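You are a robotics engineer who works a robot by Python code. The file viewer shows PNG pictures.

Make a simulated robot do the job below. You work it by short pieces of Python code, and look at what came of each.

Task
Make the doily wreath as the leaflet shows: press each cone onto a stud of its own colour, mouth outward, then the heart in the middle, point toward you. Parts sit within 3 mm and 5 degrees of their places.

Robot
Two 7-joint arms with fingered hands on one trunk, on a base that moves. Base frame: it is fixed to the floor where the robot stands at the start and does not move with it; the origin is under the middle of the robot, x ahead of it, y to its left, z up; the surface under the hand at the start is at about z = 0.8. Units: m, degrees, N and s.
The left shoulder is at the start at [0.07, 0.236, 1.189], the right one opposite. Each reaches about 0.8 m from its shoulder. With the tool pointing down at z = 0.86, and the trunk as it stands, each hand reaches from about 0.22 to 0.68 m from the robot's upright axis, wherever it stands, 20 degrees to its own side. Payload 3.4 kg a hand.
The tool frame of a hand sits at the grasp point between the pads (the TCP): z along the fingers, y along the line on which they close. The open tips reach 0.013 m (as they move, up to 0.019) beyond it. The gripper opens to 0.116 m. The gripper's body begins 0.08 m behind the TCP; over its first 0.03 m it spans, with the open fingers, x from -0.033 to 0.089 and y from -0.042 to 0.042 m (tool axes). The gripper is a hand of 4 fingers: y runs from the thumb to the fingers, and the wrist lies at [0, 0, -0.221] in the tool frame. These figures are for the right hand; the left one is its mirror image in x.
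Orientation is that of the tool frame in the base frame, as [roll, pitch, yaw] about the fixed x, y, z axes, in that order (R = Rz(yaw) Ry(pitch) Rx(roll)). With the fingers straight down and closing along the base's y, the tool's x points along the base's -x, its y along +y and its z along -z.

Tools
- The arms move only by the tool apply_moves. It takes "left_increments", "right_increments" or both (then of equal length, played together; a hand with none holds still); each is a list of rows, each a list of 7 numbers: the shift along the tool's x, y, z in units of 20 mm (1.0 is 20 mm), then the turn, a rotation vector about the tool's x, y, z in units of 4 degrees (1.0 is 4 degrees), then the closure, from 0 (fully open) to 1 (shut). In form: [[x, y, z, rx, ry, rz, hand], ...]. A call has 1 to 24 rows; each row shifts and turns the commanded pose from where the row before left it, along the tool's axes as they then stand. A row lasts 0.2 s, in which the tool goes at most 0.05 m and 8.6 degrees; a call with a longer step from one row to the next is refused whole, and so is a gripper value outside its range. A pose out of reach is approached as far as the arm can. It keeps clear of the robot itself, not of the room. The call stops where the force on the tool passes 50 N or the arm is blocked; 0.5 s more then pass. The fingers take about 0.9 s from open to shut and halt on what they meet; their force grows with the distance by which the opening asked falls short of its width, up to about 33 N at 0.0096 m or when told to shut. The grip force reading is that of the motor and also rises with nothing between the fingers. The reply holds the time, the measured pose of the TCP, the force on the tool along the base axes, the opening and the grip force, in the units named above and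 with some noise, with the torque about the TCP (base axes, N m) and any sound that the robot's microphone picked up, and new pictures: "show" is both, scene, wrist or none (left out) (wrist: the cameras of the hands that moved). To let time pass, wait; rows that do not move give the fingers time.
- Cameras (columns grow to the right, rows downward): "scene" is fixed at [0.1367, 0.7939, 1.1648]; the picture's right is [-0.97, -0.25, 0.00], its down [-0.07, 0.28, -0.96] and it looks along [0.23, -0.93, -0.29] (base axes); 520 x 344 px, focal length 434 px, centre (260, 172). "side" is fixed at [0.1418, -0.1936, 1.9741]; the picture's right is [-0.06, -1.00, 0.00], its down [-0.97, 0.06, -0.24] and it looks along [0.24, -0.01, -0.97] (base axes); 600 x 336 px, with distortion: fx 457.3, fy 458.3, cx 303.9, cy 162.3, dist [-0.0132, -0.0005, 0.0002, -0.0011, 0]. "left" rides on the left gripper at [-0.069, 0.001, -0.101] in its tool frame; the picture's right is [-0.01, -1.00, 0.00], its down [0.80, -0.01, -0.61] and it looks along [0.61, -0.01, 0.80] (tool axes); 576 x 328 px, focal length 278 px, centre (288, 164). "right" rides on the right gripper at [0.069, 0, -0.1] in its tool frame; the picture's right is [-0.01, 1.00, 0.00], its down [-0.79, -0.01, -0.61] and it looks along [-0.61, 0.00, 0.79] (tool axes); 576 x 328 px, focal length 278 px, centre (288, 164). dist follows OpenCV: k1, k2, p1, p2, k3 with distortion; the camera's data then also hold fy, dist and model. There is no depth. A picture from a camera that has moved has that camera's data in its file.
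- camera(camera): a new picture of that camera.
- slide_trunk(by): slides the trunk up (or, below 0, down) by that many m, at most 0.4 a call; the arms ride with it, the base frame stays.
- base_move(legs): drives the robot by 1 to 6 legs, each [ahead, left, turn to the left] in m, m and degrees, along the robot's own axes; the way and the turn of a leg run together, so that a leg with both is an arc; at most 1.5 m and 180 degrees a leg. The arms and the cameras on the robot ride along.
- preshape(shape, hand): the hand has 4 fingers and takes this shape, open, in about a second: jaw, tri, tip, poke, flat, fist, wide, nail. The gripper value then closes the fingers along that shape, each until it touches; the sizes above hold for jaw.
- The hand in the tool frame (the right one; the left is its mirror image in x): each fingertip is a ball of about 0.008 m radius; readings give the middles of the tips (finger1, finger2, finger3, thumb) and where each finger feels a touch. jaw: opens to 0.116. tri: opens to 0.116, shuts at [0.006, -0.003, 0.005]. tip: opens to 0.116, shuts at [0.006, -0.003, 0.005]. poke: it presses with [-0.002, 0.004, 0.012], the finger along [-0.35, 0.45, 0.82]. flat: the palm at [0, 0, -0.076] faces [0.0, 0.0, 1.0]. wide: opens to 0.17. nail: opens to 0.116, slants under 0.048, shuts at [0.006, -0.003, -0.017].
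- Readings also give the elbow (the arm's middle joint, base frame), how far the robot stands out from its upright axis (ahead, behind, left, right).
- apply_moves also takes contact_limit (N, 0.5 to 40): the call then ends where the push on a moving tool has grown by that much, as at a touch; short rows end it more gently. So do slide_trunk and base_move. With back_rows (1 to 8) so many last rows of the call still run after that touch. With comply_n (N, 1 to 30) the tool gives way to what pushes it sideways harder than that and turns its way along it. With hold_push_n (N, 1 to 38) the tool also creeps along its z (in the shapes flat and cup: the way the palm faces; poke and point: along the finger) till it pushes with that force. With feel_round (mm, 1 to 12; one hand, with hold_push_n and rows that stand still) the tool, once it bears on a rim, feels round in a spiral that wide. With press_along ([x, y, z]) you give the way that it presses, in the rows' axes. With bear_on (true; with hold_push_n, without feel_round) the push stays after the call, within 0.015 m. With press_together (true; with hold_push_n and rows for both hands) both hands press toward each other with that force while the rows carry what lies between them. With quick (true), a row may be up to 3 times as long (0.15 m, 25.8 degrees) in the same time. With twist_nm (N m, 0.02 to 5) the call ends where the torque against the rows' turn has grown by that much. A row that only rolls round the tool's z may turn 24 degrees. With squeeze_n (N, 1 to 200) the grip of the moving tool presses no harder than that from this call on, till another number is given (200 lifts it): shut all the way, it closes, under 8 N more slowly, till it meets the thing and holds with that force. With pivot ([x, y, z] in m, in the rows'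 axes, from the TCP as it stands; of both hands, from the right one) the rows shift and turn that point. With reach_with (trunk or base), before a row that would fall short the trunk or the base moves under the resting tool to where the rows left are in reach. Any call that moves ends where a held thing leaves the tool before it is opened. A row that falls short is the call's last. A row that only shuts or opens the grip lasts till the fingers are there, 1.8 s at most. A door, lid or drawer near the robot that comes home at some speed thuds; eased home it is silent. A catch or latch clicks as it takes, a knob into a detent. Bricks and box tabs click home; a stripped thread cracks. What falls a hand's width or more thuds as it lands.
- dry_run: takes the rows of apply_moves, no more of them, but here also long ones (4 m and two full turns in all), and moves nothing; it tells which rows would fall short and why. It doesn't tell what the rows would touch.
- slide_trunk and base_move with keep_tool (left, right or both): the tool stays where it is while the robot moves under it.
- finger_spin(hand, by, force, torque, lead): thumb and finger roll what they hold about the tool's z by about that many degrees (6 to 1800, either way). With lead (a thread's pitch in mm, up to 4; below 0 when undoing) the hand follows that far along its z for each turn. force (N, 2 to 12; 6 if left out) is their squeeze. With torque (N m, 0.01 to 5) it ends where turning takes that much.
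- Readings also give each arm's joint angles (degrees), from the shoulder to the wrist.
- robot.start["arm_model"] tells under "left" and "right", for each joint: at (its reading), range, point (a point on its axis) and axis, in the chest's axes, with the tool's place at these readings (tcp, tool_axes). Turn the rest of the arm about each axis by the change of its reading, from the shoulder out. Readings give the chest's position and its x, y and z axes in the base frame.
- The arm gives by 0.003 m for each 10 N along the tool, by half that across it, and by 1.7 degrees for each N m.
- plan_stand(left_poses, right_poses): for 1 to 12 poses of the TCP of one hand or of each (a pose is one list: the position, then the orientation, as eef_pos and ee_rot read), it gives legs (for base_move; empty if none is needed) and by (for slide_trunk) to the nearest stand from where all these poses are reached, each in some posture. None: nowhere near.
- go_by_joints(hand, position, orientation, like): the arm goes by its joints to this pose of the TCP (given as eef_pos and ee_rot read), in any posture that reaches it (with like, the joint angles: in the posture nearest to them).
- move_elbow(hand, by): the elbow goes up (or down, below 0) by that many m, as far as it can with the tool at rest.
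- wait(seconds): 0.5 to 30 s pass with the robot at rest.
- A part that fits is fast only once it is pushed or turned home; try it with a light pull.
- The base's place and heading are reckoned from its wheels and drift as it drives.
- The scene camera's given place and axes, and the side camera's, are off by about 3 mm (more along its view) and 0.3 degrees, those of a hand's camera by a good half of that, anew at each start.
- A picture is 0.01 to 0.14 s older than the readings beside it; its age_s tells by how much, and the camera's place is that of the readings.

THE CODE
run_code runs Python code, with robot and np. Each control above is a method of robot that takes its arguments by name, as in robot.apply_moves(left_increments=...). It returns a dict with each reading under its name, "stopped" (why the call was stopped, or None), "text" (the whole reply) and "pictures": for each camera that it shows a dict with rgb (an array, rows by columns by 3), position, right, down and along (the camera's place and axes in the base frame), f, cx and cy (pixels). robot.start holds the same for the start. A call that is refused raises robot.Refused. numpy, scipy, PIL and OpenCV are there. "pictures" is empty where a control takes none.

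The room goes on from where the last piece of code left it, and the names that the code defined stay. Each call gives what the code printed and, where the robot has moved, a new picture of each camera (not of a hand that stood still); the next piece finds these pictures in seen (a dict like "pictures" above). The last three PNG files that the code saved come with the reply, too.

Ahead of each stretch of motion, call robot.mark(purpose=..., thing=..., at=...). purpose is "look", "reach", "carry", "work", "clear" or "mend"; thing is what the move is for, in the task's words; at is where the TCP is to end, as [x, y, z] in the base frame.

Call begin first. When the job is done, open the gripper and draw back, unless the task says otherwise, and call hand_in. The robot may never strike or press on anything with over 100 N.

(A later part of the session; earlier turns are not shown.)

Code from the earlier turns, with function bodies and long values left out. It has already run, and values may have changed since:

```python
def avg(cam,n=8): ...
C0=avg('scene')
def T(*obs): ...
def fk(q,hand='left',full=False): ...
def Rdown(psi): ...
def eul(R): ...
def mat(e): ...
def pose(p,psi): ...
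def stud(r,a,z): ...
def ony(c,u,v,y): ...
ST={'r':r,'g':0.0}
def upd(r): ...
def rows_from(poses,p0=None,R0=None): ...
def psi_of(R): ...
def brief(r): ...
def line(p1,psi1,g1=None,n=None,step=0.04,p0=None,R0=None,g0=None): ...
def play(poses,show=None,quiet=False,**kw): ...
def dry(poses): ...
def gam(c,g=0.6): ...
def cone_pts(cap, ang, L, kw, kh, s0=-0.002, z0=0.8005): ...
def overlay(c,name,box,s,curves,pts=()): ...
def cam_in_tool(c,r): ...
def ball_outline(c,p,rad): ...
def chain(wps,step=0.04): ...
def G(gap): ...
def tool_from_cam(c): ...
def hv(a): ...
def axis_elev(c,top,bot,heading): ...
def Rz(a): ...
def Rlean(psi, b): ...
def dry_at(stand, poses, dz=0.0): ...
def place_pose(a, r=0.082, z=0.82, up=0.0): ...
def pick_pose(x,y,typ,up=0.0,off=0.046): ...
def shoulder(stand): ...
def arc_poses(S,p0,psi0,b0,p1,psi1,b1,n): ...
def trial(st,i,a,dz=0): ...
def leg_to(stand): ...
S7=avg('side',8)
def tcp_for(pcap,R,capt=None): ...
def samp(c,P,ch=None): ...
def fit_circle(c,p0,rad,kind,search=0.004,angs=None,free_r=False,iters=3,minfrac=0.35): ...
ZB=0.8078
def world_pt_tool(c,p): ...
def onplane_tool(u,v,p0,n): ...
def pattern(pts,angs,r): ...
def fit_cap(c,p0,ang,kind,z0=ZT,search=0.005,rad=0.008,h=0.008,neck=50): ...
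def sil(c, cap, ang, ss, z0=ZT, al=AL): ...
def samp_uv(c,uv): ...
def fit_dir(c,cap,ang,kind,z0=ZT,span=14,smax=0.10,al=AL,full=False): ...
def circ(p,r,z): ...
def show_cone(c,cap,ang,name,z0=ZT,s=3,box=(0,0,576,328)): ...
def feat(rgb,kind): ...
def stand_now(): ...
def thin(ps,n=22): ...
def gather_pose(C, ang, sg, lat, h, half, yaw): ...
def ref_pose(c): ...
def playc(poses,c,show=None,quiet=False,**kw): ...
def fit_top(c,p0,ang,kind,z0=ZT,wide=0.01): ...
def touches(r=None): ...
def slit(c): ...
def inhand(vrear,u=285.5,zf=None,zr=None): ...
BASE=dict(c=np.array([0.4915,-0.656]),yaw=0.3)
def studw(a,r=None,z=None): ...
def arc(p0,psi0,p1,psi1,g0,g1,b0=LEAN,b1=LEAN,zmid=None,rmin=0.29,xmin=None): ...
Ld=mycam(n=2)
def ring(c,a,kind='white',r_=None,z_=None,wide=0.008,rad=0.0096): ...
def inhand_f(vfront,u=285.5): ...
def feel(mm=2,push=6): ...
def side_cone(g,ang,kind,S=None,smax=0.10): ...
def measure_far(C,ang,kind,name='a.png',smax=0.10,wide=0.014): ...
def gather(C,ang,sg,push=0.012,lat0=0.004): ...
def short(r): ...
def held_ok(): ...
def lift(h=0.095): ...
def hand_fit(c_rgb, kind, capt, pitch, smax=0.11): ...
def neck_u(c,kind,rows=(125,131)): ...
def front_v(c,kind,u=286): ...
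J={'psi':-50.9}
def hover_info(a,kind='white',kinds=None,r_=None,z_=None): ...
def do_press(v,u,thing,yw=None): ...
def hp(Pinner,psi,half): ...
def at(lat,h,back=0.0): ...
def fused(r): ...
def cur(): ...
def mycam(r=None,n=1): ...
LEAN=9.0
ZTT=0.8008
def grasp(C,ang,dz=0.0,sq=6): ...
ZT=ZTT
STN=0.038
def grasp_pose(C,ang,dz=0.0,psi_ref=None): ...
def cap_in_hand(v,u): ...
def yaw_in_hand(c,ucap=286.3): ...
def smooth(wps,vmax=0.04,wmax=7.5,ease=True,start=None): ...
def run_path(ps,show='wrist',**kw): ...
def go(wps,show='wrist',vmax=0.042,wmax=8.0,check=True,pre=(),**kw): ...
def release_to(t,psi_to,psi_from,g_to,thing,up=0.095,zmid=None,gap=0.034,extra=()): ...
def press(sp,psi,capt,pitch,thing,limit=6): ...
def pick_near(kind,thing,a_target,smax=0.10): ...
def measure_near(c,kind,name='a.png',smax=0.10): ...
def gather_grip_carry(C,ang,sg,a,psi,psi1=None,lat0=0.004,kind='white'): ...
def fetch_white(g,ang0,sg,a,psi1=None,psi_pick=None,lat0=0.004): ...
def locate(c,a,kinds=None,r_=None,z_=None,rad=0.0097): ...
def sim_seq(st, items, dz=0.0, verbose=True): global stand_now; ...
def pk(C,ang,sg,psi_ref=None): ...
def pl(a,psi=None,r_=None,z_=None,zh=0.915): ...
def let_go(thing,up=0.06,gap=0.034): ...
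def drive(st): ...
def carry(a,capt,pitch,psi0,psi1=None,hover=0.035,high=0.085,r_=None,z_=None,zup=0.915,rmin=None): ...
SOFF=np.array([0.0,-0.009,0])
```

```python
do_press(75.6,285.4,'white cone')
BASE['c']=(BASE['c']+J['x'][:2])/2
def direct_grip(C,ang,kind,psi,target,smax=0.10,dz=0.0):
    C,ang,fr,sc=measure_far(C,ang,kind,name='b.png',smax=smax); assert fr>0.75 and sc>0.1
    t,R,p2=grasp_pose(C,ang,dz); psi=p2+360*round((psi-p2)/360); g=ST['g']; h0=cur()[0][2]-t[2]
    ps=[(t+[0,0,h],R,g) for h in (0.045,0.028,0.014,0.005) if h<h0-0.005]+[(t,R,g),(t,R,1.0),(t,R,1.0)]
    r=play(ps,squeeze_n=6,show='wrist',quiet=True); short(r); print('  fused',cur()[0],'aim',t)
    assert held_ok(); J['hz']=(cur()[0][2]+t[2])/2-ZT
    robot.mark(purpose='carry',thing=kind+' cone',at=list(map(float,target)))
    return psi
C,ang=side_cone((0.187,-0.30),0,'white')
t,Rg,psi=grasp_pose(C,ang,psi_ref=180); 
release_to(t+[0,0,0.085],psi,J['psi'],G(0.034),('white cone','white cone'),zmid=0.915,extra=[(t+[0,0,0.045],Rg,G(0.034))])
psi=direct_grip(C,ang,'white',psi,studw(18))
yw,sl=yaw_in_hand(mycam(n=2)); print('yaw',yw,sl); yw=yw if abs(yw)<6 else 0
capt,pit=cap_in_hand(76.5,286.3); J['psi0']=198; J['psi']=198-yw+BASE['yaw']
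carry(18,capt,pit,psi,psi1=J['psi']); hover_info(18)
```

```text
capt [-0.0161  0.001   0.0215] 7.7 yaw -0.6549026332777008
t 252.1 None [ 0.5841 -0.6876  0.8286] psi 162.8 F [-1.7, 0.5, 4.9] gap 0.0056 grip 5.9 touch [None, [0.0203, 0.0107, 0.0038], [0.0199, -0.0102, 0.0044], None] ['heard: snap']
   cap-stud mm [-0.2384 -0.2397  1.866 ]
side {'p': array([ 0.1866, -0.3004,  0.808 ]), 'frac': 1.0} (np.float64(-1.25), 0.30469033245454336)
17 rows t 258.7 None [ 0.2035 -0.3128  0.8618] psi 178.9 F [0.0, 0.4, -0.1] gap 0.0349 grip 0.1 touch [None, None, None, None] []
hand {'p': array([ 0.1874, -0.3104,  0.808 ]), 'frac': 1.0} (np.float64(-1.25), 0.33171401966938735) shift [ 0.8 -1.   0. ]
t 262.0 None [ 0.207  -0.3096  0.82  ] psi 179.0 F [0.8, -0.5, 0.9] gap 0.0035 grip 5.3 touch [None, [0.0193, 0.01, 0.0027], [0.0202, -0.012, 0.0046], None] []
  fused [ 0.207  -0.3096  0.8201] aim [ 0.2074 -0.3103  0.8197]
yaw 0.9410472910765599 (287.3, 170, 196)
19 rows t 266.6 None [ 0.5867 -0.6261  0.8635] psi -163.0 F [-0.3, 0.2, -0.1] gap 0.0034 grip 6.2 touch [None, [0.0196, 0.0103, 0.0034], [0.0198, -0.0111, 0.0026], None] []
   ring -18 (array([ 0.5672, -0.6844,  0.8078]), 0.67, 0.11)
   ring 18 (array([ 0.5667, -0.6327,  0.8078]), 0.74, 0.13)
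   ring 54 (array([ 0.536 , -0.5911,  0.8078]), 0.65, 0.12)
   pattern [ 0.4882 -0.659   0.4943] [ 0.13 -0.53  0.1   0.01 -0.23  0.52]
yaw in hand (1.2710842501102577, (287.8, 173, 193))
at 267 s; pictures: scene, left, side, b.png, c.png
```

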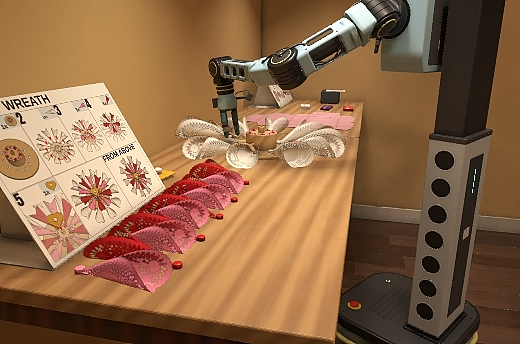

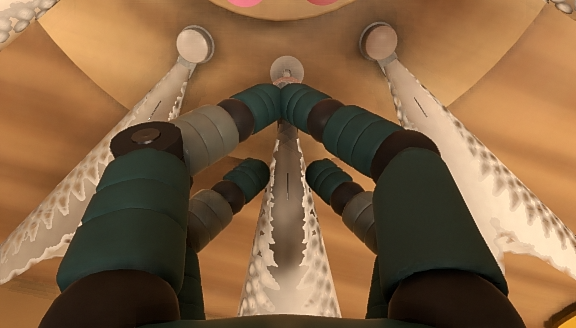

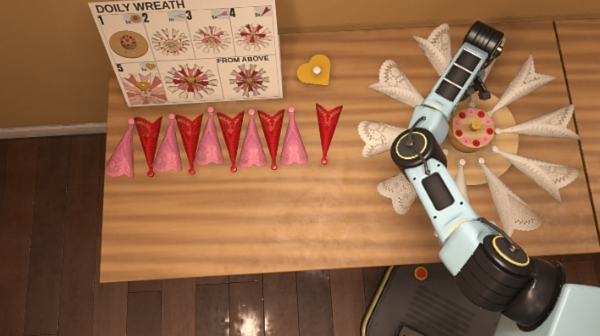

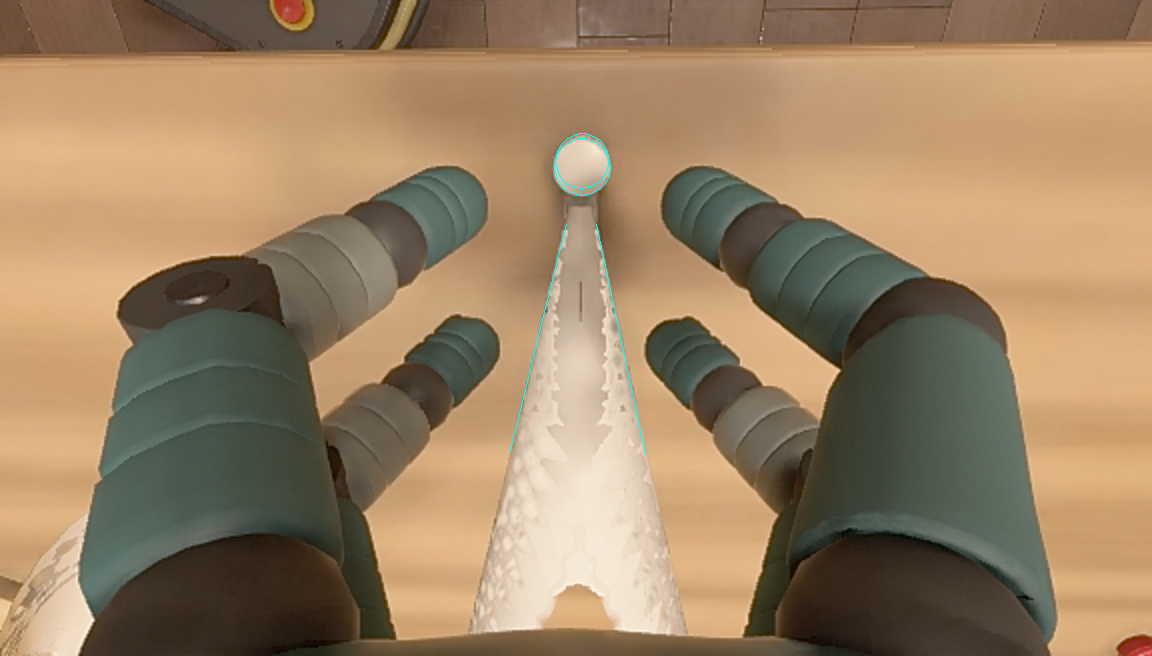

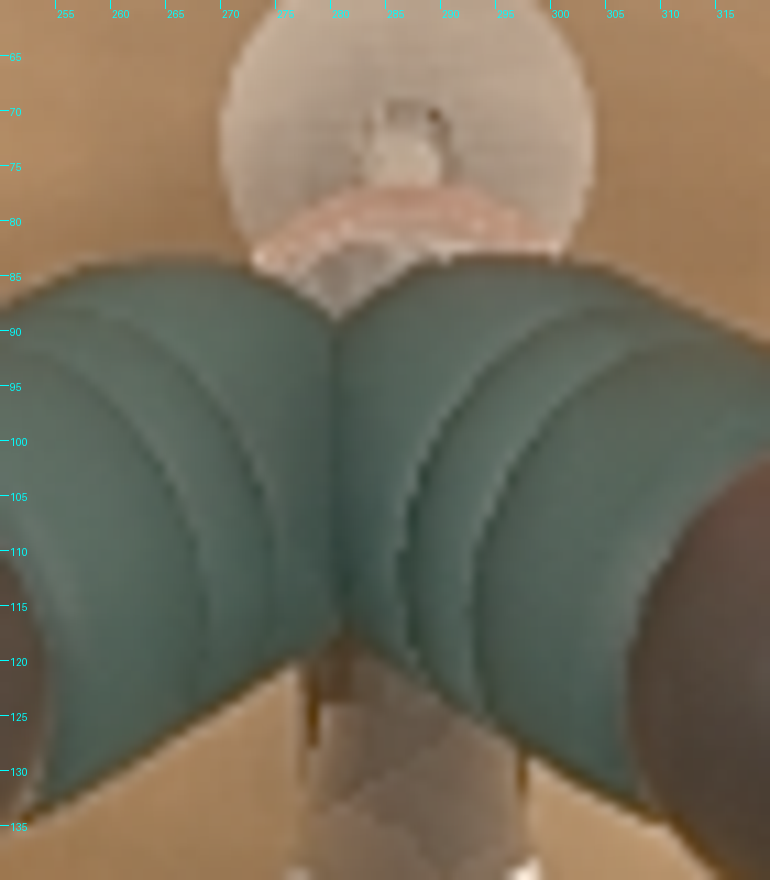

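```python
cH=J['c']; xH=J['x'].copy()
do_press(76.4,287.1,'white cone')
BASE['c']=(BASE['c']+J['x'][:2])/2
# upper tier from the side camera and near hand pictures
up={}
for z in (0.855,0.858,0.861):
    pts=[];As=[]
    for a in range(0,360,36):
        kind='pink' if a%72==0 else 'red'
        g=np.array([0.4875,-0.651,z])+hv(a)*0.043
        f=fit_circle(S7,g,0.0097,kind,search=0.005); pts.append(f['p']); As.append(a)
    pts=np.array(pts); cen=pts.mean(0); print(z,cen,np.linalg.norm(pts-cen,axis=1).mean())
pts=np.array([fit_circle(S7,np.array([0.4875,-0.651,ZB])+hv(a)*0.0827,0.0097,'white',search=0.005)['p'] for a in (54,90,126,162,198,234,270,18)])
print(pattern(pts,(54,90,126,162,198,234,270,18),0.0830))
for z in (0.855,0.857,0.859,0.861):
    for c,a_s,cen in ((Ld,((180,'red'),(216,'pink')),(0.4919,-0.6545)),):
        for a,k in a_s:
            f=fit_circle(c,np.array([*cen,z])+hv(a)*0.043,0.0097,k,search=0.003,free_r=True,angs=a+np.arange(-70,71,4)); d=f['p'][:2]-cen
            print(z,a,'r %.4f'%np.linalg.norm(d),'ang %.1f'%(np.degrees(np.arctan2(d[1],d[0]))%360),'rad %.4f'%f['r'],f['frac'])
```

```text
capt [-0.0156  0.0002  0.0218] 7.7 yaw 0.8205510105760033
t 269.8 stopped in row 11 (left hand): the force on the tool changed by as much as was asked; the commanded pose now lies on the row's line, as far along as the tool got [ 0.5829 -0.6261  0.8288] psi -162.3 F [2.0, 0.8, 1.2] gap 0.0042 grip 5.9 touch [None, [0.02, 0.0103, 0.0042], [0.0201, -0.0122, 0.0044], None] ['heard: snap']
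   cap-stud mm [-1.197   0.8114  1.9279]
0.855 [ 0.4868 -0.6517  0.855 ] 0.042751696238958345
0.858 [ 0.4873 -0.6504  0.858 ] 0.043006583065276105
0.861 [ 0.4865 -0.6494  0.861 ] 0.04247326703280983
(array([ 0.4864, -0.6499, -0.0563]), array([-0.89, -0.5 ,  0.31, -0.76,  0.35, -0.78, -0.09, -0.24,  1.  ,  0.98,  0.67,  1.1 , -0.05,  0.35, -1.29, -0.16]))
0.855 180 r 0.0426 ang 178.3 rad 0.0101 0.9444444444444444
0.855 216 r 0.0422 ang 216.7 rad 0.0102 1.0
0.857 180 r 0.0425 ang 178.7 rad 0.0099 0.9444444444444444
0.857 216 r 0.0422 ang 216.4 rad 0.0101 1.0
0.859 180 r 0.0424 ang 179.1 rad 0.0098 0.9444444444444444
0.859 216 r 0.0422 ang 216.1 rad 0.0099 1.0
0.861 180 r 0.0424 ang 179.4 rad 0.0096 0.9444444444444444
0.861 216 r 0.0421 ang 215.8 rad 0.0097 1.0
at 270 s; pictures: scene, left, side
```

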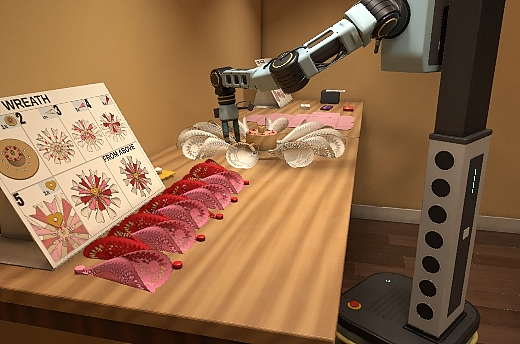

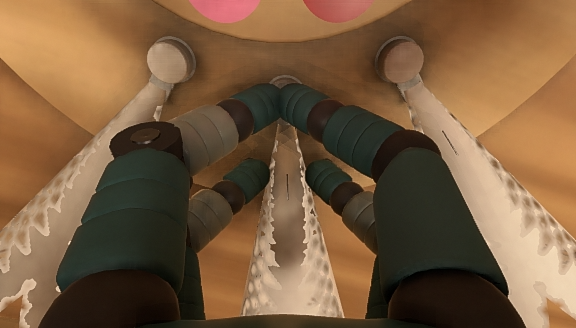

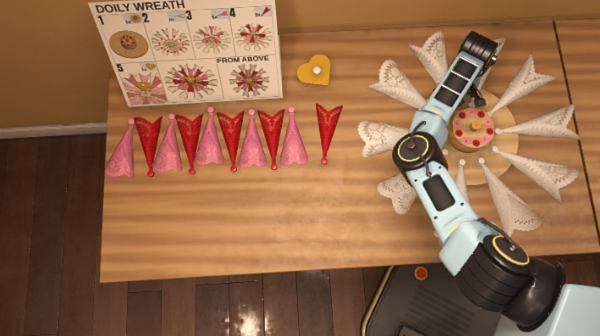

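```python
S12=avg('side',8)
PK={};RD={}
for i,g in enumerate([(0.572,0.250),(0.578,0.139),(0.592,0.030),(0.578,-0.077),(0.578,-0.185)]):
    f=fit_top(S12,g,180,'pink',z0=ZT,wide=0.012); d=fit_dir(S12,f['p'],180,'pink',z0=ZT,smax=0.09); PK[i+1]=(f['p'],d[0]); print('P',i+1,f,d)
for i,g in enumerate([(0.427,0.192),(0.427,0.085),(0.427,-0.024),(0.427,-0.132),(0.433,-0.264)]):
    f=fit_top(S12,g,0,'red',z0=ZT,wide=0.012); d=fit_dir(S12,f['p'],0,'red',z0=ZT,smax=0.09); RD[i+1]=(f['p'],d[0]); print('R',i+1,f,d)
cv=[]
for C,a in list(PK.values())+list(RD.values()):
    cv+=cone_pts(C,a,0.152,0.24,0.24)+[circ(C,0.008,ZT+0.008)]
overlay(S12,'a.png',(95,90,350,190),7,cv)
cv=[]
for k in (2,3,4): cv+=cone_pts(PK[k][0]+[-0.001,0,0],180,0.152,0.24,0.24)
overlay(C0,'b.png',(60,150,260,300),7,cv+cone_pts(PK[1][0]+[-0.004,0.002,0],PK[1][1],0.152,0.24,0.24))
```

```text
P 1 {'p': array([0.5756, 0.2456, 0.8088]), 'frac': 0.8857142857142857} (np.float64(173.5), 0.5)
P 2 {'p': array([0.5842, 0.1372, 0.8088]), 'frac': 0.7857142857142857} (np.float64(179.5), 0.5)
P 3 {'p': array([0.5954, 0.0318, 0.8088]), 'frac': 0.9714285714285714} (np.float64(180.25), 0.4999999601631326)
P 4 {'p': array([ 0.5826, -0.0784,  0.8088]), 'frac': 0.9857142857142858} (np.float64(180.25), 0.5)
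P 5 {'p': array([ 0.582 , -0.1866,  0.8088]), 'frac': 0.9714285714285714} (np.float64(179.625), 0.5)
R 1 {'p': array([0.4262, 0.1902, 0.8088]), 'frac': 1.0} (np.float64(1.625), 0.49999993827512285)
R 2 {'p': array([0.4262, 0.0824, 0.8088]), 'frac': 1.0} (np.float64(1.625), 0.5)
R 3 {'p': array([ 0.426 , -0.0268,  0.8088]), 'frac': 0.9714285714285714} (np.float64(1.0), 0.5)
R 4 {'p': array([ 0.4256, -0.1326,  0.8088]), 'frac': 0.9857142857142858} (np.float64(0.25), 0.5)
R 5 {'p': array([ 0.433 , -0.2646,  0.8088]), 'frac': 1.0} (np.float64(-8.75), 0.5)
at 270 s; pictures: a.png, b.png
```

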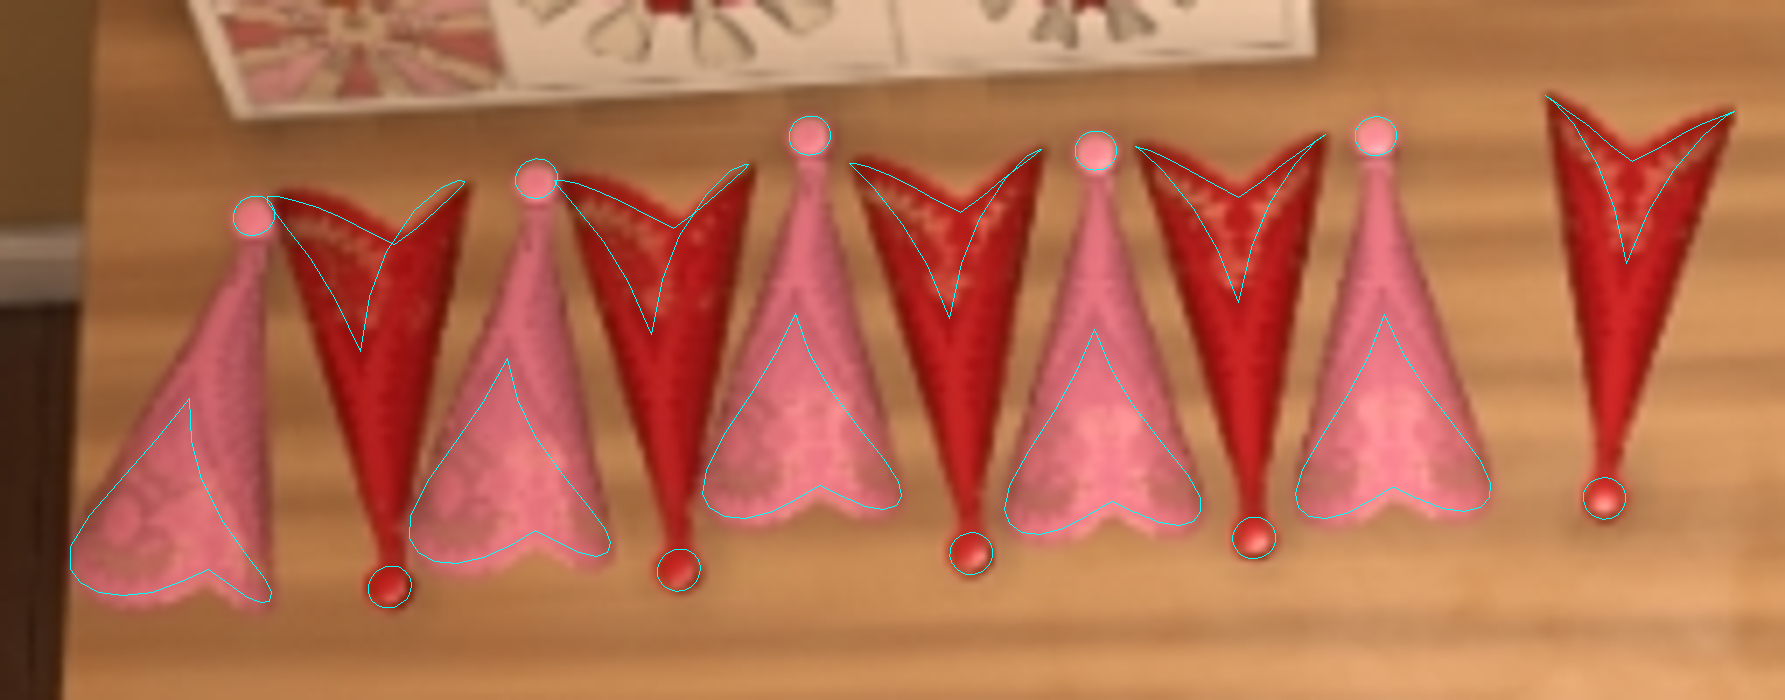

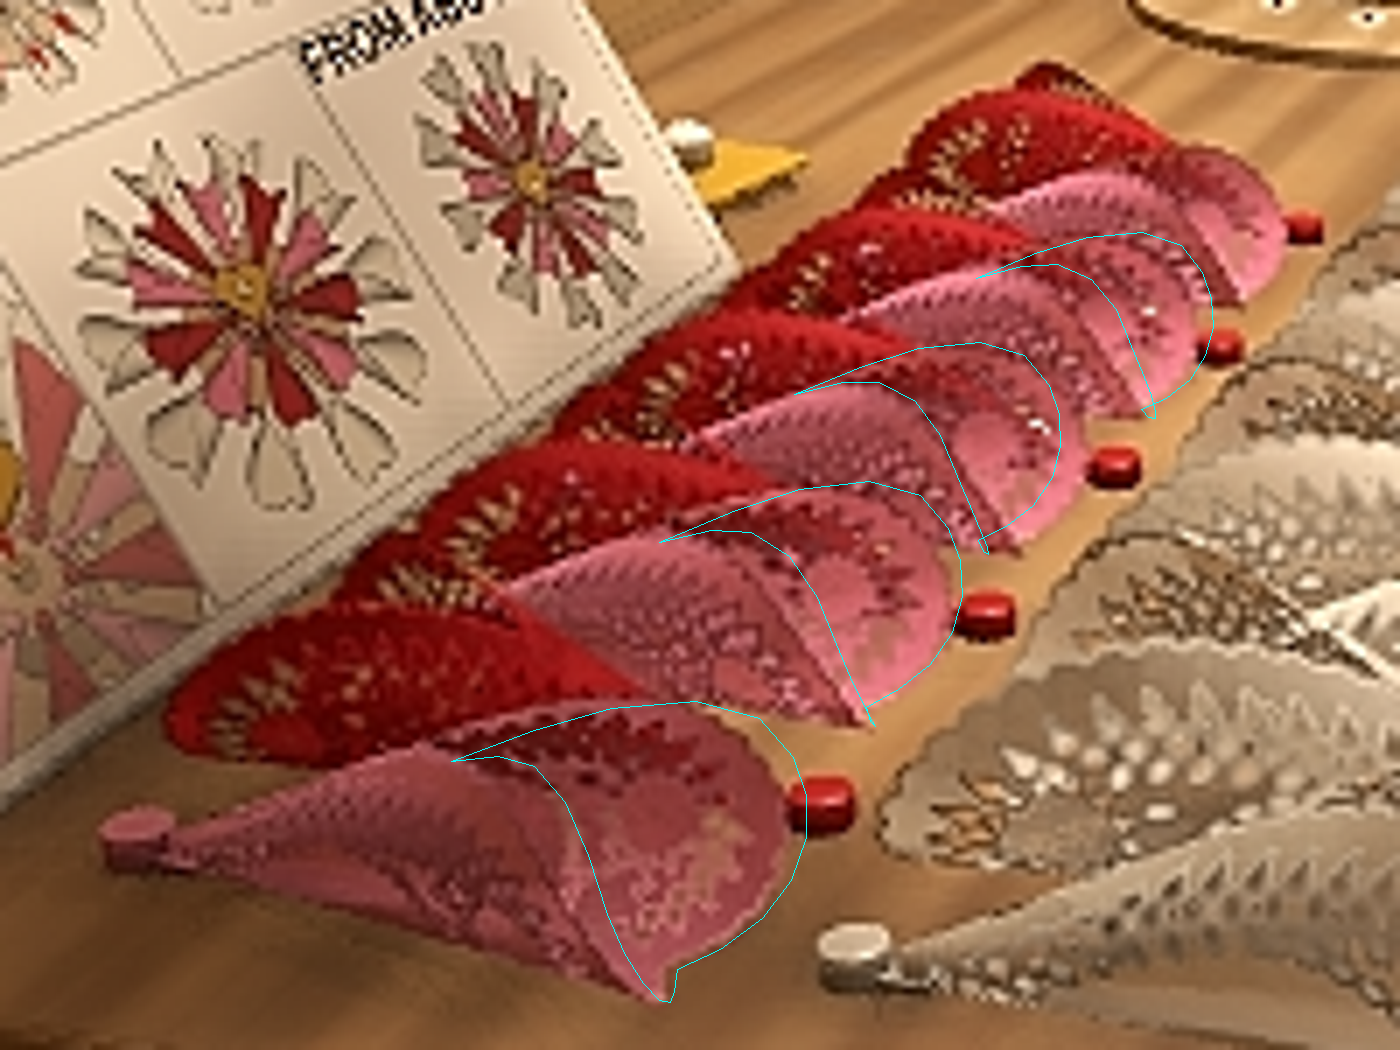

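```python
import inspect, time
from PIL import Image
s=avg('side',4); sc=avg('scene',4); l=mycam(n=2)
Image.fromarray(np.clip(s['rgb'],0,255).astype('uint8')).resize((1500,840),Image.LANCZOS).save('a.png')
Image.fromarray(np.clip(sc['rgb'],0,255).astype('uint8')).resize((1300,860),Image.LANCZOS).save('b.png')
Image.fromarray(np.clip(l['rgb'],0,255).astype('uint8')).resize((1152,656),Image.LANCZOS).save('c.png')
```

```text
at 270 s; pictures: a.png, b.png, c.png
```

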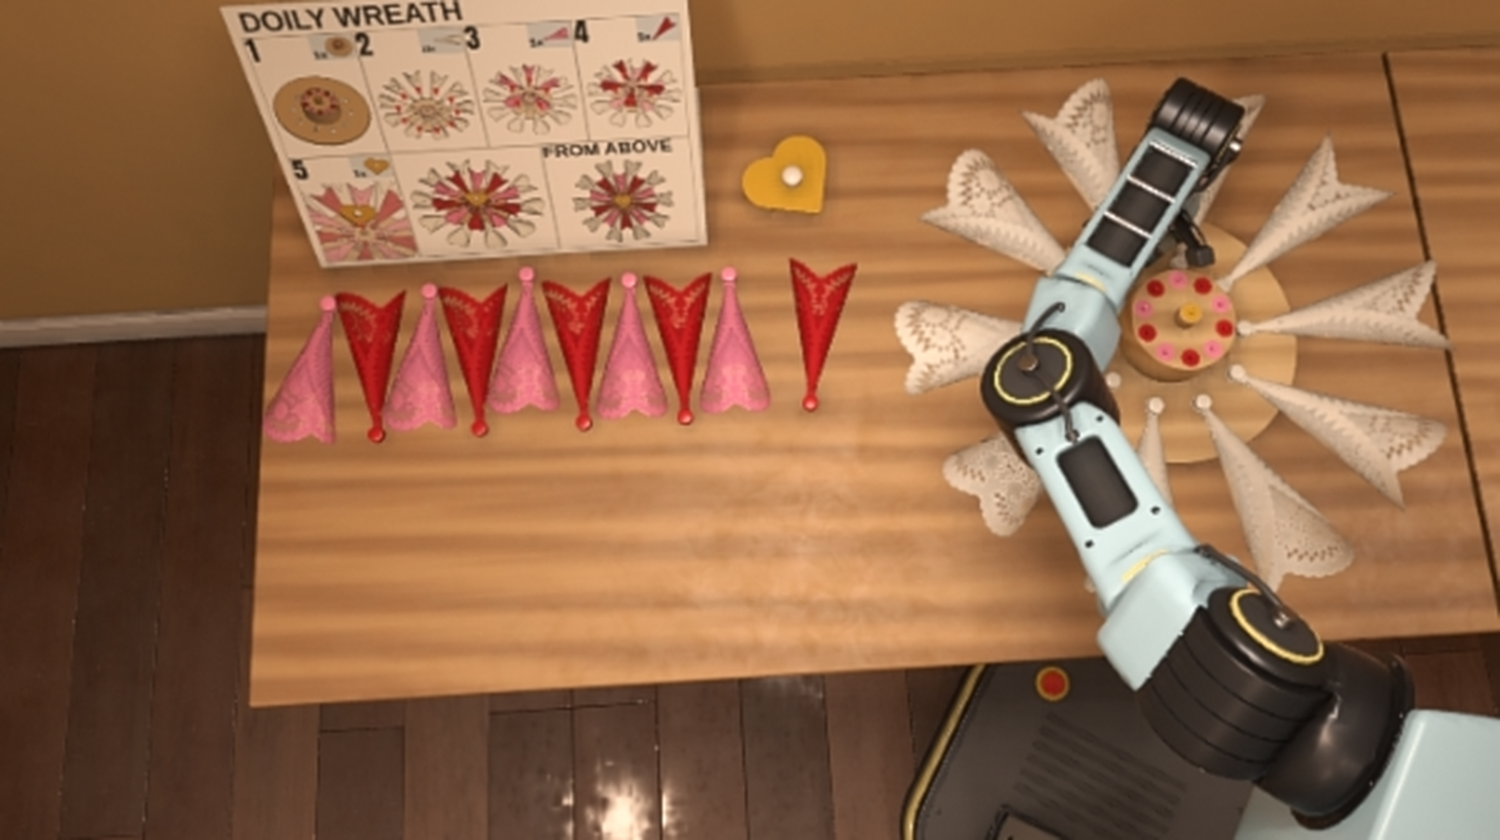

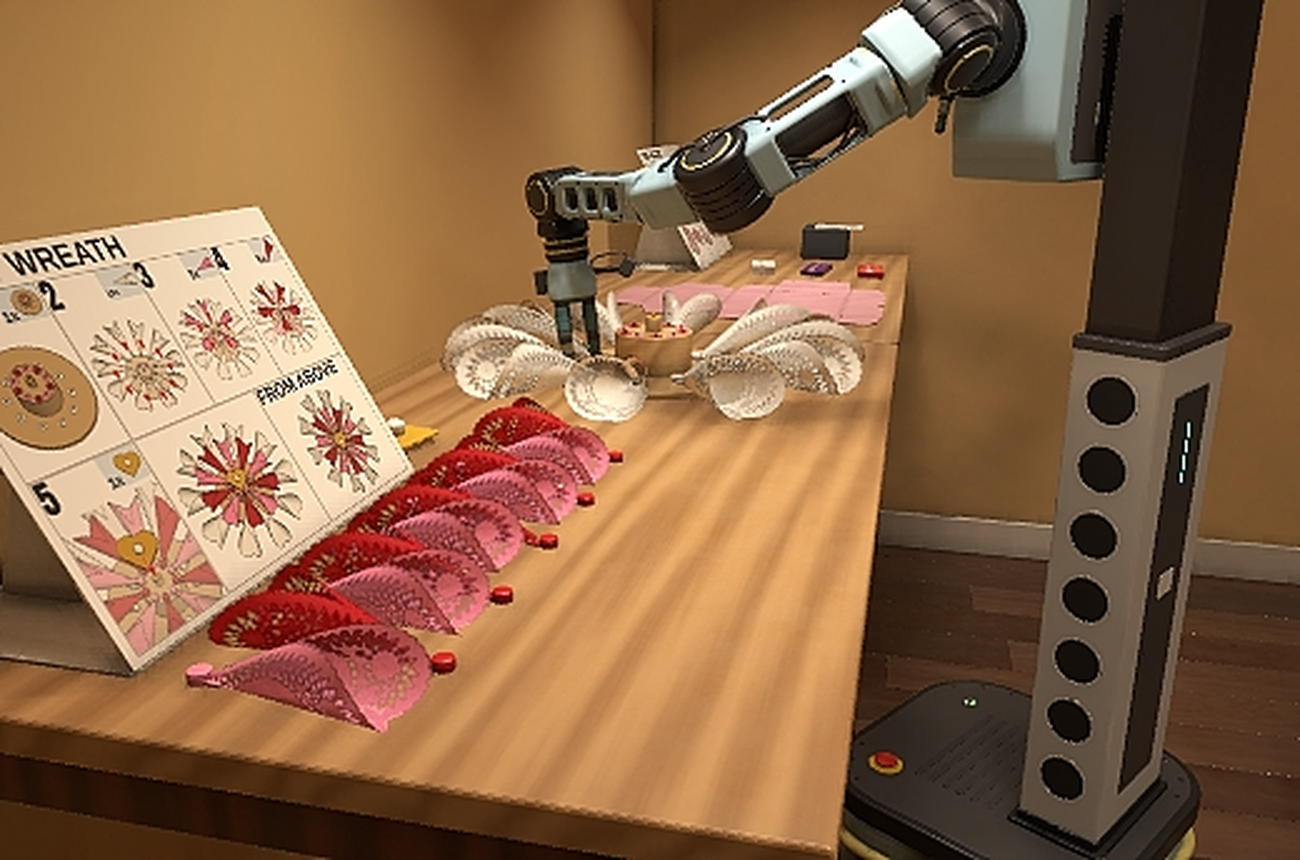

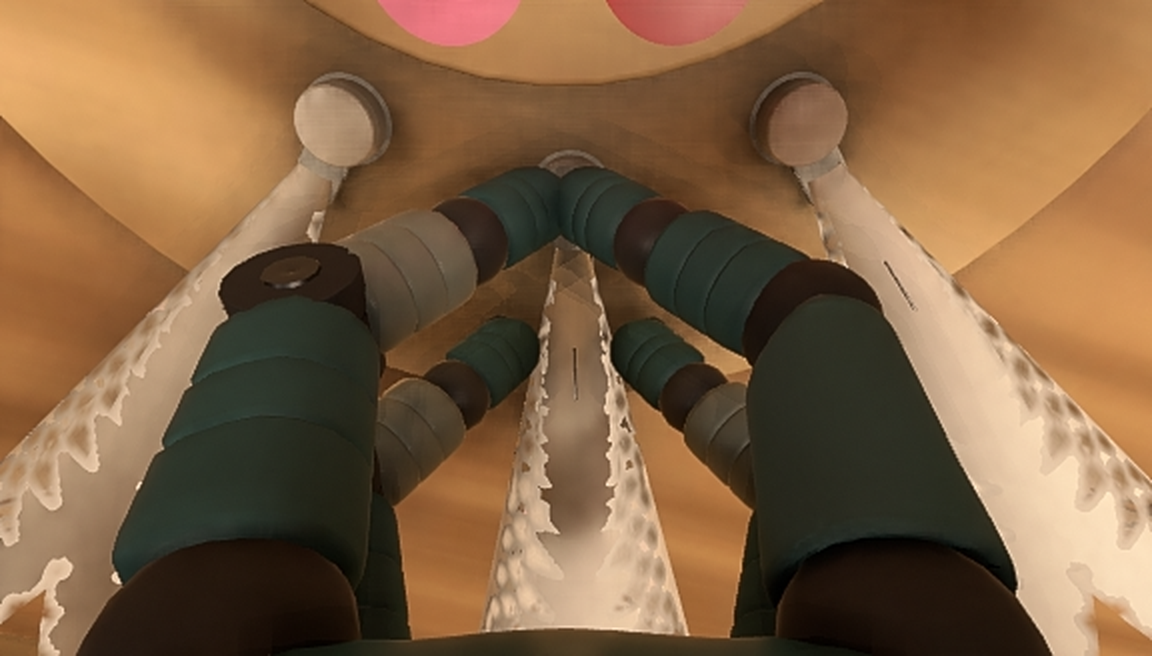

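```python
RU=0.0425; ZU=0.8595
def rear_pose(C,ang,s,h,b,psi=None):
    psi=((ang+180)+180)%360-180 if psi is None else psi
    R=Rlean(psi,b); P=np.array([C[0],C[1],ZTT+h])+hv(ang)*s
    return P-R@np.array([0.019,0.0005,0.005]),R
print(ZTT,STN,LEAN,PK,RD)
S=avg('side',6)
for k in ['P5','P4']:
    print(k, side_cone(PK[k][0],PK[k][1],'pink',S,smax=0.12))
print(ST['r']['text'])
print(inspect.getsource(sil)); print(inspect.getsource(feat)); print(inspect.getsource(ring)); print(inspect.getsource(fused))
```

```text
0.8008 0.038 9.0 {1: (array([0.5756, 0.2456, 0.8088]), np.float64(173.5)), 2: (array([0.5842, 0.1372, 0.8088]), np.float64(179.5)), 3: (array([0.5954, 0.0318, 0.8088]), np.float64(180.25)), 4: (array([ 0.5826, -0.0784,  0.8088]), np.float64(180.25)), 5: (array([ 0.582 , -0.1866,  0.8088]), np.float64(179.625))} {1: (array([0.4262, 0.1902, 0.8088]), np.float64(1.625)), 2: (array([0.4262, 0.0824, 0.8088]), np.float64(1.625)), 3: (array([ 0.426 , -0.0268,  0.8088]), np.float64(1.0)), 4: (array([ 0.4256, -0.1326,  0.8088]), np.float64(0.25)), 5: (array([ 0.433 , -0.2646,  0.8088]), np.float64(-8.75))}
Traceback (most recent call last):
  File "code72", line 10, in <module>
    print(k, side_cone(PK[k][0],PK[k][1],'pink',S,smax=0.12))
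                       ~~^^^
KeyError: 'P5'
at 270 s; pictures: none, as the robot has not moved
```

```python
for k in [5,4]:
    print(k, side_cone(PK[k][0],PK[k][1],'pink',S,smax=0.12))
print(ST['r']['text'])
C=PK[5][0]+SOFF; ang=PK[5][1]
p,R=cur()
th,Rh=rear_pose(C,ang,0.088,0.085,28)
ps=[(p+[0,0,0.095],R,0)]+thin(arc(p+[0,0,0.095],J['psi'],th,ang-180,0,0,b0=8,b1=28),8)
ps+=[(*rear_pose(C,ang,0.112,0.027,28),0),(*rear_pose(C,ang,0.23,0.027,28),0),(*rear_pose(C,ang,0.153,0.011,9),0)]
print(dry(ps))
```

```text
side {'p': array([ 0.5822, -0.1866,  0.808 ]), 'frac': 0.9714285714285714} (np.float64(179.75), 0.49999606741278385)
5 (array([ 0.5822, -0.1956,  0.808 ]), np.float64(179.75))
side {'p': array([ 0.583 , -0.0782,  0.808 ]), 'frac': 0.9857142857142858} (np.float64(180.5), 0.49999327128990995)
4 (array([ 0.583 , -0.0872,  0.808 ]), np.float64(180.5))
time: 269.8
left_eef_pos: [0.5829, -0.6261, 0.8288]
left_ee_rot: [179.8, 7.6, 17.7]
left_contact_force: [2.0, 0.8, 1.2]
left_ft_torque: [0.02, 0.05, -0.01]
left_finger_gap: 0.0042
left_grip_force: 5.9
left_shape: tip
left_fingertips: [[-0.0184, 0.0088, 0.0047], [0.0192, 0.0154, 0.0042], [0.0189, -0.0166, 0.0044], [-0.0192, -0.0034, 0.004]]
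left_touch: [-, [0.02, 0.0103, 0.0042], [0.0201, -0.0122, 0.0044], -]
left_joint angles: [41.4, 39.3, -36.5, 62.4, -122.7, 91.2, 145.3]
left_elbow: [0.3561, -0.4512, 1.0827]
right_eef_pos: [0.0733, -1.1445, 1.1329]
right_ee_rot: [179.9, -0.1, 149.0]
right_contact_force: [-1.0, -0.6, 0.4]
right_ft_torque: [0.01, 0.03, 0.02]
right_finger_gap: 0.116
right_grip_force: 0.0
right_shape: jaw
right_fingertips: [[0.0188, 0.0658, 0.005], [-0.019, 0.0661, 0.0051], [-0.0191, -0.0654, 0.0052], [0.0191, -0.0662, 0.006]]
right_joint angles: [61.5, 84.6, -36.1, 124.2, -77.1, 112.4, 130.9]
right_elbow: [-0.2096, -1.1639, 1.2328]
left joints allow a turn about the tool's z of: [320.0, -30.0]
trunk travel left (down, up): [-0.74, 0.2]
robot x, y, heading: [-0.05, -0.6655, -31.0]
stands out: [0.584, 0.263, 0.47, 0.575]
chest position: [-0.0498, -0.669, 1.2345]
chest axes: [[0.8573, -0.5148, -0.0021], [0.5148, 0.8573, 0.0003], [0.0017, -0.0014, 1.0]]
heard: snap
stopped in row 11 (left hand): the force on the tool changed by as much as was asked; the commanded pose now lies on the row's line, as far along as the tool got
every row is in reach
left fingertips at the last pose, as now bent (base frame): [[0.464, -0.187, 0.82], [0.426, -0.18, 0.814], [0.426, -0.212, 0.814], [0.464, -0.198, 0.82]]
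at 270 s; pictures: scene, side
```

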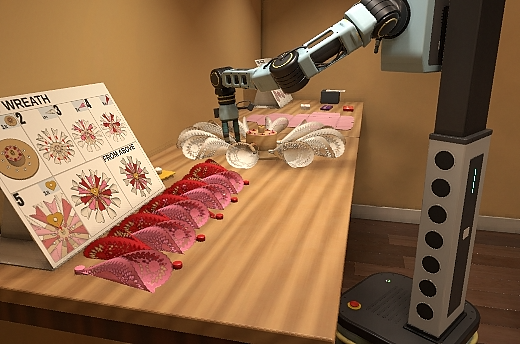

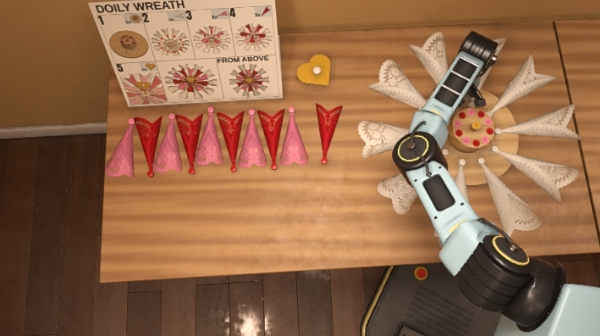

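```python
def release_to2(t,psi_to,b_to,g_to,thing,up=0.095,zmid=None,gap=0.034,extra=(),rmin=0.29):
    p,R=cur(); robot.mark(purpose='clear',thing=thing[0],at=list(map(float,p+[0,0,0.03])))
    b0=np.degrees(np.arcsin(-R[2,0])); top=p+[0,0,up]
    wps=[(p+[0,0,up*0.8],R,G(gap))]+arc(top,J['psi'],t,psi_to,G(gap),g_to,b0=b0,b1=b_to,zmid=zmid,rmin=rmin)+list(extra)
    tx=dry(thin(smooth(wps,start=(p+[0,0,0.03],R,G(gap))),23))
    if 'every row' not in tx: print('DRY',tx); raise RuntimeError('out of reach')
    play([(p,R,G(gap))]+[(p+[0,0,h],R,G(gap)) for h in (0.008,0.03)],quiet=True)
    robot.mark(purpose='reach',thing=thing[1],at=list(map(float,t)))
    r=go(wps,check=False); J['psi']=psi_to; return r
C=PK[5][0]+SOFF; ang=179.7
th,Rh=rear_pose(C,ang,0.085,0.080,28)
r=release_to2(th,ang-180,28,G(0.056),('white cone','pink cone'),zmid=0.92)
C2,ang2,fr,sc=measure_far(C,ang,'pink',smax=0.12)
```

```text
27 rows t 278.3 None [ 0.5133 -0.1962  0.8955] psi -0.5 F [0.5, -0.2, -0.1] gap 0.0545 grip 0.1 touch [None, None, None, None] []
hand {'p': array([ 0.5832, -0.1938,  0.808 ]), 'frac': 1.0} (np.float64(180.2), 0.47371868515379) shift [ 1.2  1.8 -0.8]
at 278 s; pictures: scene, left, side, a.png
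```

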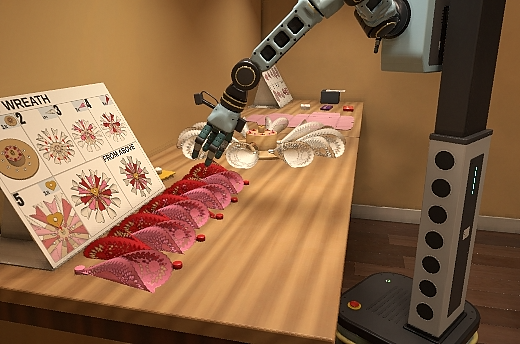

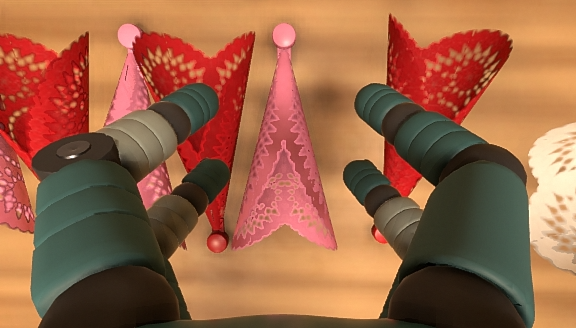

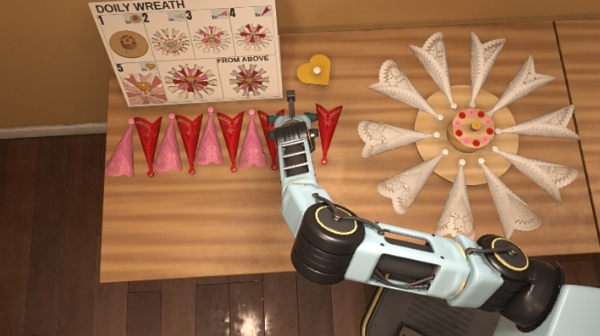

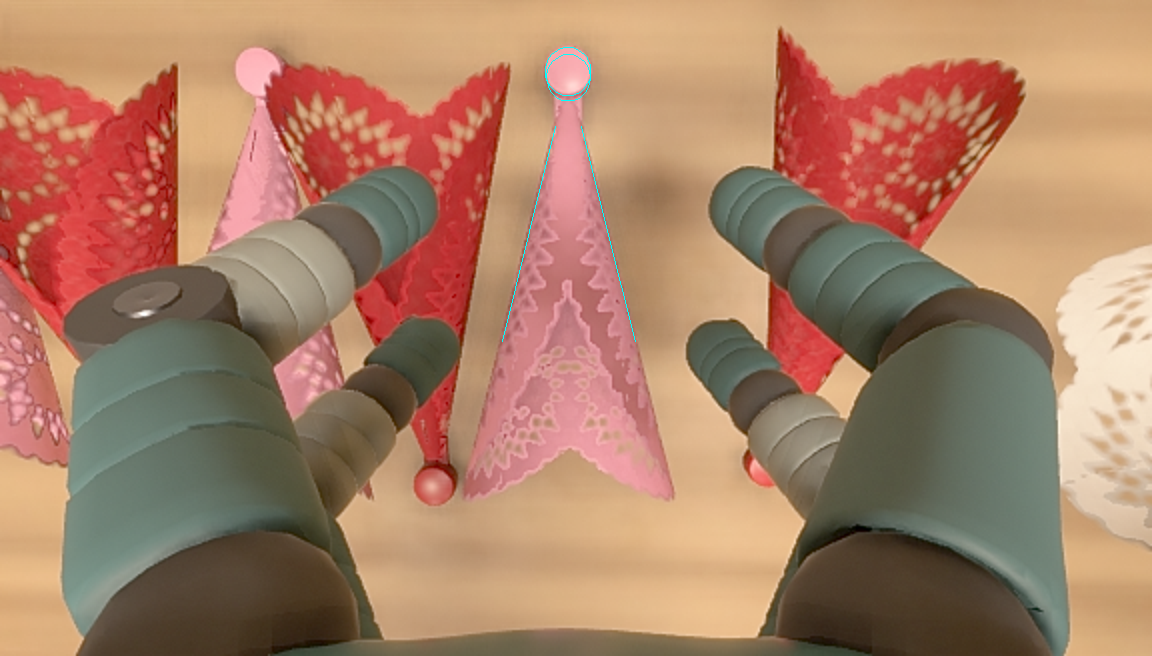

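```python
def rake(C,ang,D=0.115,g=0.056,b=28):
    psi=J['psi']+(((ang-180)-J['psi']+180)%360-180)
    P=lambda s,h:(*rear_pose(C,ang,s,h,b,psi),G(g))
    robot.mark(purpose='reach',thing='pink cone',at=list(map(float,P(0.108,0.027)[0])))
    ps=[P(0.088,0.062),P(0.094,0.043),P(0.103,0.031),P(0.110,0.027)]
    n=7; e=[0.07,0.2,0.39,0.59,0.78,0.92,1.0]
    ps2=[P(0.110+(D+0.002)*x,0.027) for x in e]
    t=dry(ps+ps2); assert 'every row' in t,t
    r=play(ps,quiet=True); short(r)
    robot.mark(purpose='work',thing='pink cone',at=list(map(float,ps2[-1][0])))
    r=play(ps2,quiet=True,show='wrist'); short(r); J['psi']=psi
    return r
r=rake(C2,ang2)
C3,ang3,fr,sc=measure_far(C2+hv(ang2)*0.115,ang2,'pink',smax=0.10,wide=0.02)
```

```text
t 279.8 None [ 0.4869 -0.1937  0.8427] psi 0.0 F [0.8, -0.2, -0.6] gap 0.0545 grip 0.1 touch [None, None, None, None] []
t 281.7 None [ 0.3704 -0.197   0.8407] psi 0.6 F [-0.7, 0.4, 0.1] gap 0.0545 grip 0.0 touch [None, None, None, None] []
hand {'p': array([ 0.4452, -0.1946,  0.808 ]), 'frac': 0.18571428571428572} (np.float64(177.7), 0.12495406619871423) shift [-23.   -0.4   0. ]
at 282 s; pictures: scene, left, side, a.png
```

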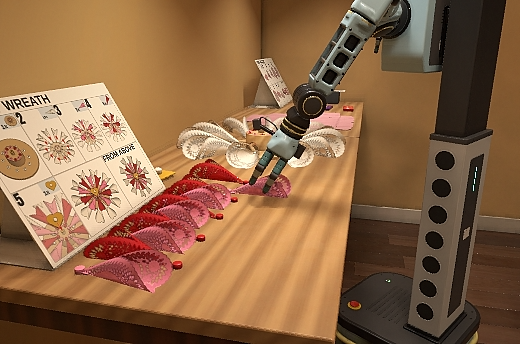

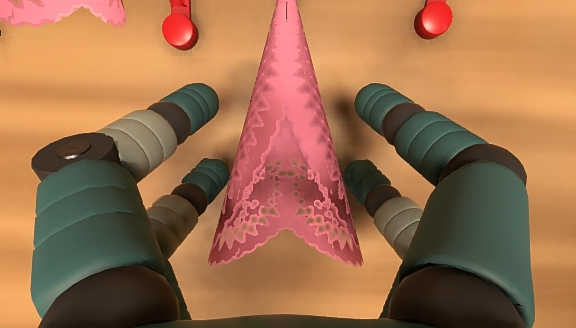

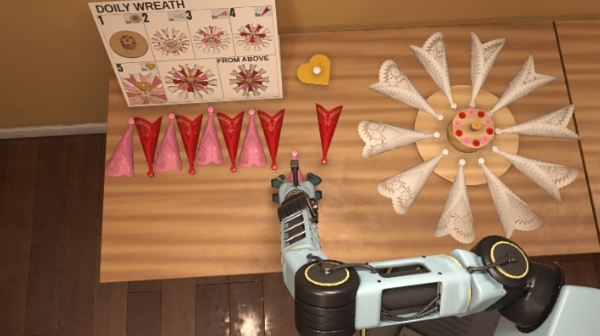

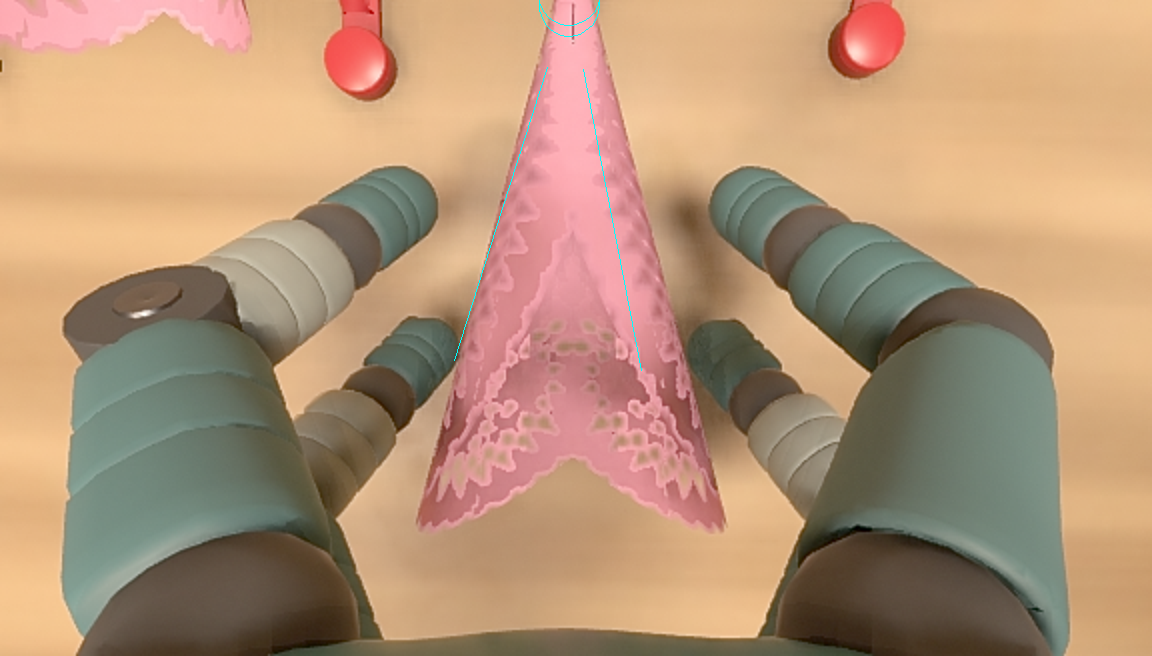

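```python
def slide_fwd(C,ang,g0=0.056,b0=28,dz=0.0015):
    psi=J['psi']+(((ang-180)-J['psi']+180)%360-180)
    P=lambda s,h,b,g:(*rear_pose(C,ang,s,h,b,psi),G(g))
    ps=[P(0.104,0.026,26,g0),P(0.088,0.022,21.5,g0-0.003),P(0.068,0.018,16,0.046),P(0.050,0.0145,11.5,0.038),P(0.041,0.011+dz,9.3,0.034),P(0.039,0.011+dz,LEAN,0.034)]
    robot.mark(purpose='reach',thing='pink cone',at=list(map(float,ps[-1][0])))
    t=dry(ps); assert 'every row' in t,t
    r=play(ps,quiet=True,show='wrist'); short(r); J['psi']=psi; return r
p,R=cur(); Pr=p+R@np.array([0.019,0.0005,0.005]); a_=psi_of(R)+180
Cest=Pr-hv(a_)*0.112; print(Pr,Cest,a_)
S=avg('side',4); f=fit_top(S,Cest-SOFF,a_,'pink',wide=0.014); print(f['p']+SOFF,f['frac'])
```

```text
[ 0.356  -0.1967  0.827 ] [ 0.468  -0.1955  0.827 ] 180.6
[ 0.459  -0.1965  0.808 ] 1.0
at 282 s; pictures: none, as the robot has not moved
```

```python
def slide_fwd(C,ang,g0=0.056,b0=28,dz=0.0015):
    psi=J['psi']+(((ang-180)-J['psi']+180)%360-180)
    P=lambda s,h,b,g:(*rear_pose(C,ang,s,h,b,psi),G(g))
    ps=[P(0.094,0.025,25,g0),P(0.077,0.021,19.5,0.050),P(0.059,0.017,14,0.042),P(0.046,0.0138,10.5,0.036),P(0.039,0.011+dz,LEAN,0.034)]
    robot.mark(purpose='reach',thing='pink cone',at=list(map(float,ps[-1][0])))
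    t=dry(ps); assert 'every row' in t,t
    r=play(ps,quiet=True,show='wrist'); short(r); J['psi']=psi; return r
r=slide_fwd(np.array([0.460,-0.1958,0.808]),180.4)
c=mycam(n=2); C4,ang4,fr=measure_near(c,'pink',smax=0.08)
```

```text
t 283.2 None [ 0.4407 -0.1967  0.8216] psi 0.1 F [-0.4, -0.7, -0.3] gap 0.0319 grip 0.2 touch [None, None, None, None] []
cap [ 0.4625 -0.1948  0.8088] frac 1.00 dir (np.float64(180.475), 0.4561288053166148) in tool [-0.0196  0.0018  0.0157] psi 0.1000000000000008
at 283 s; pictures: scene, left, side, a.png
```

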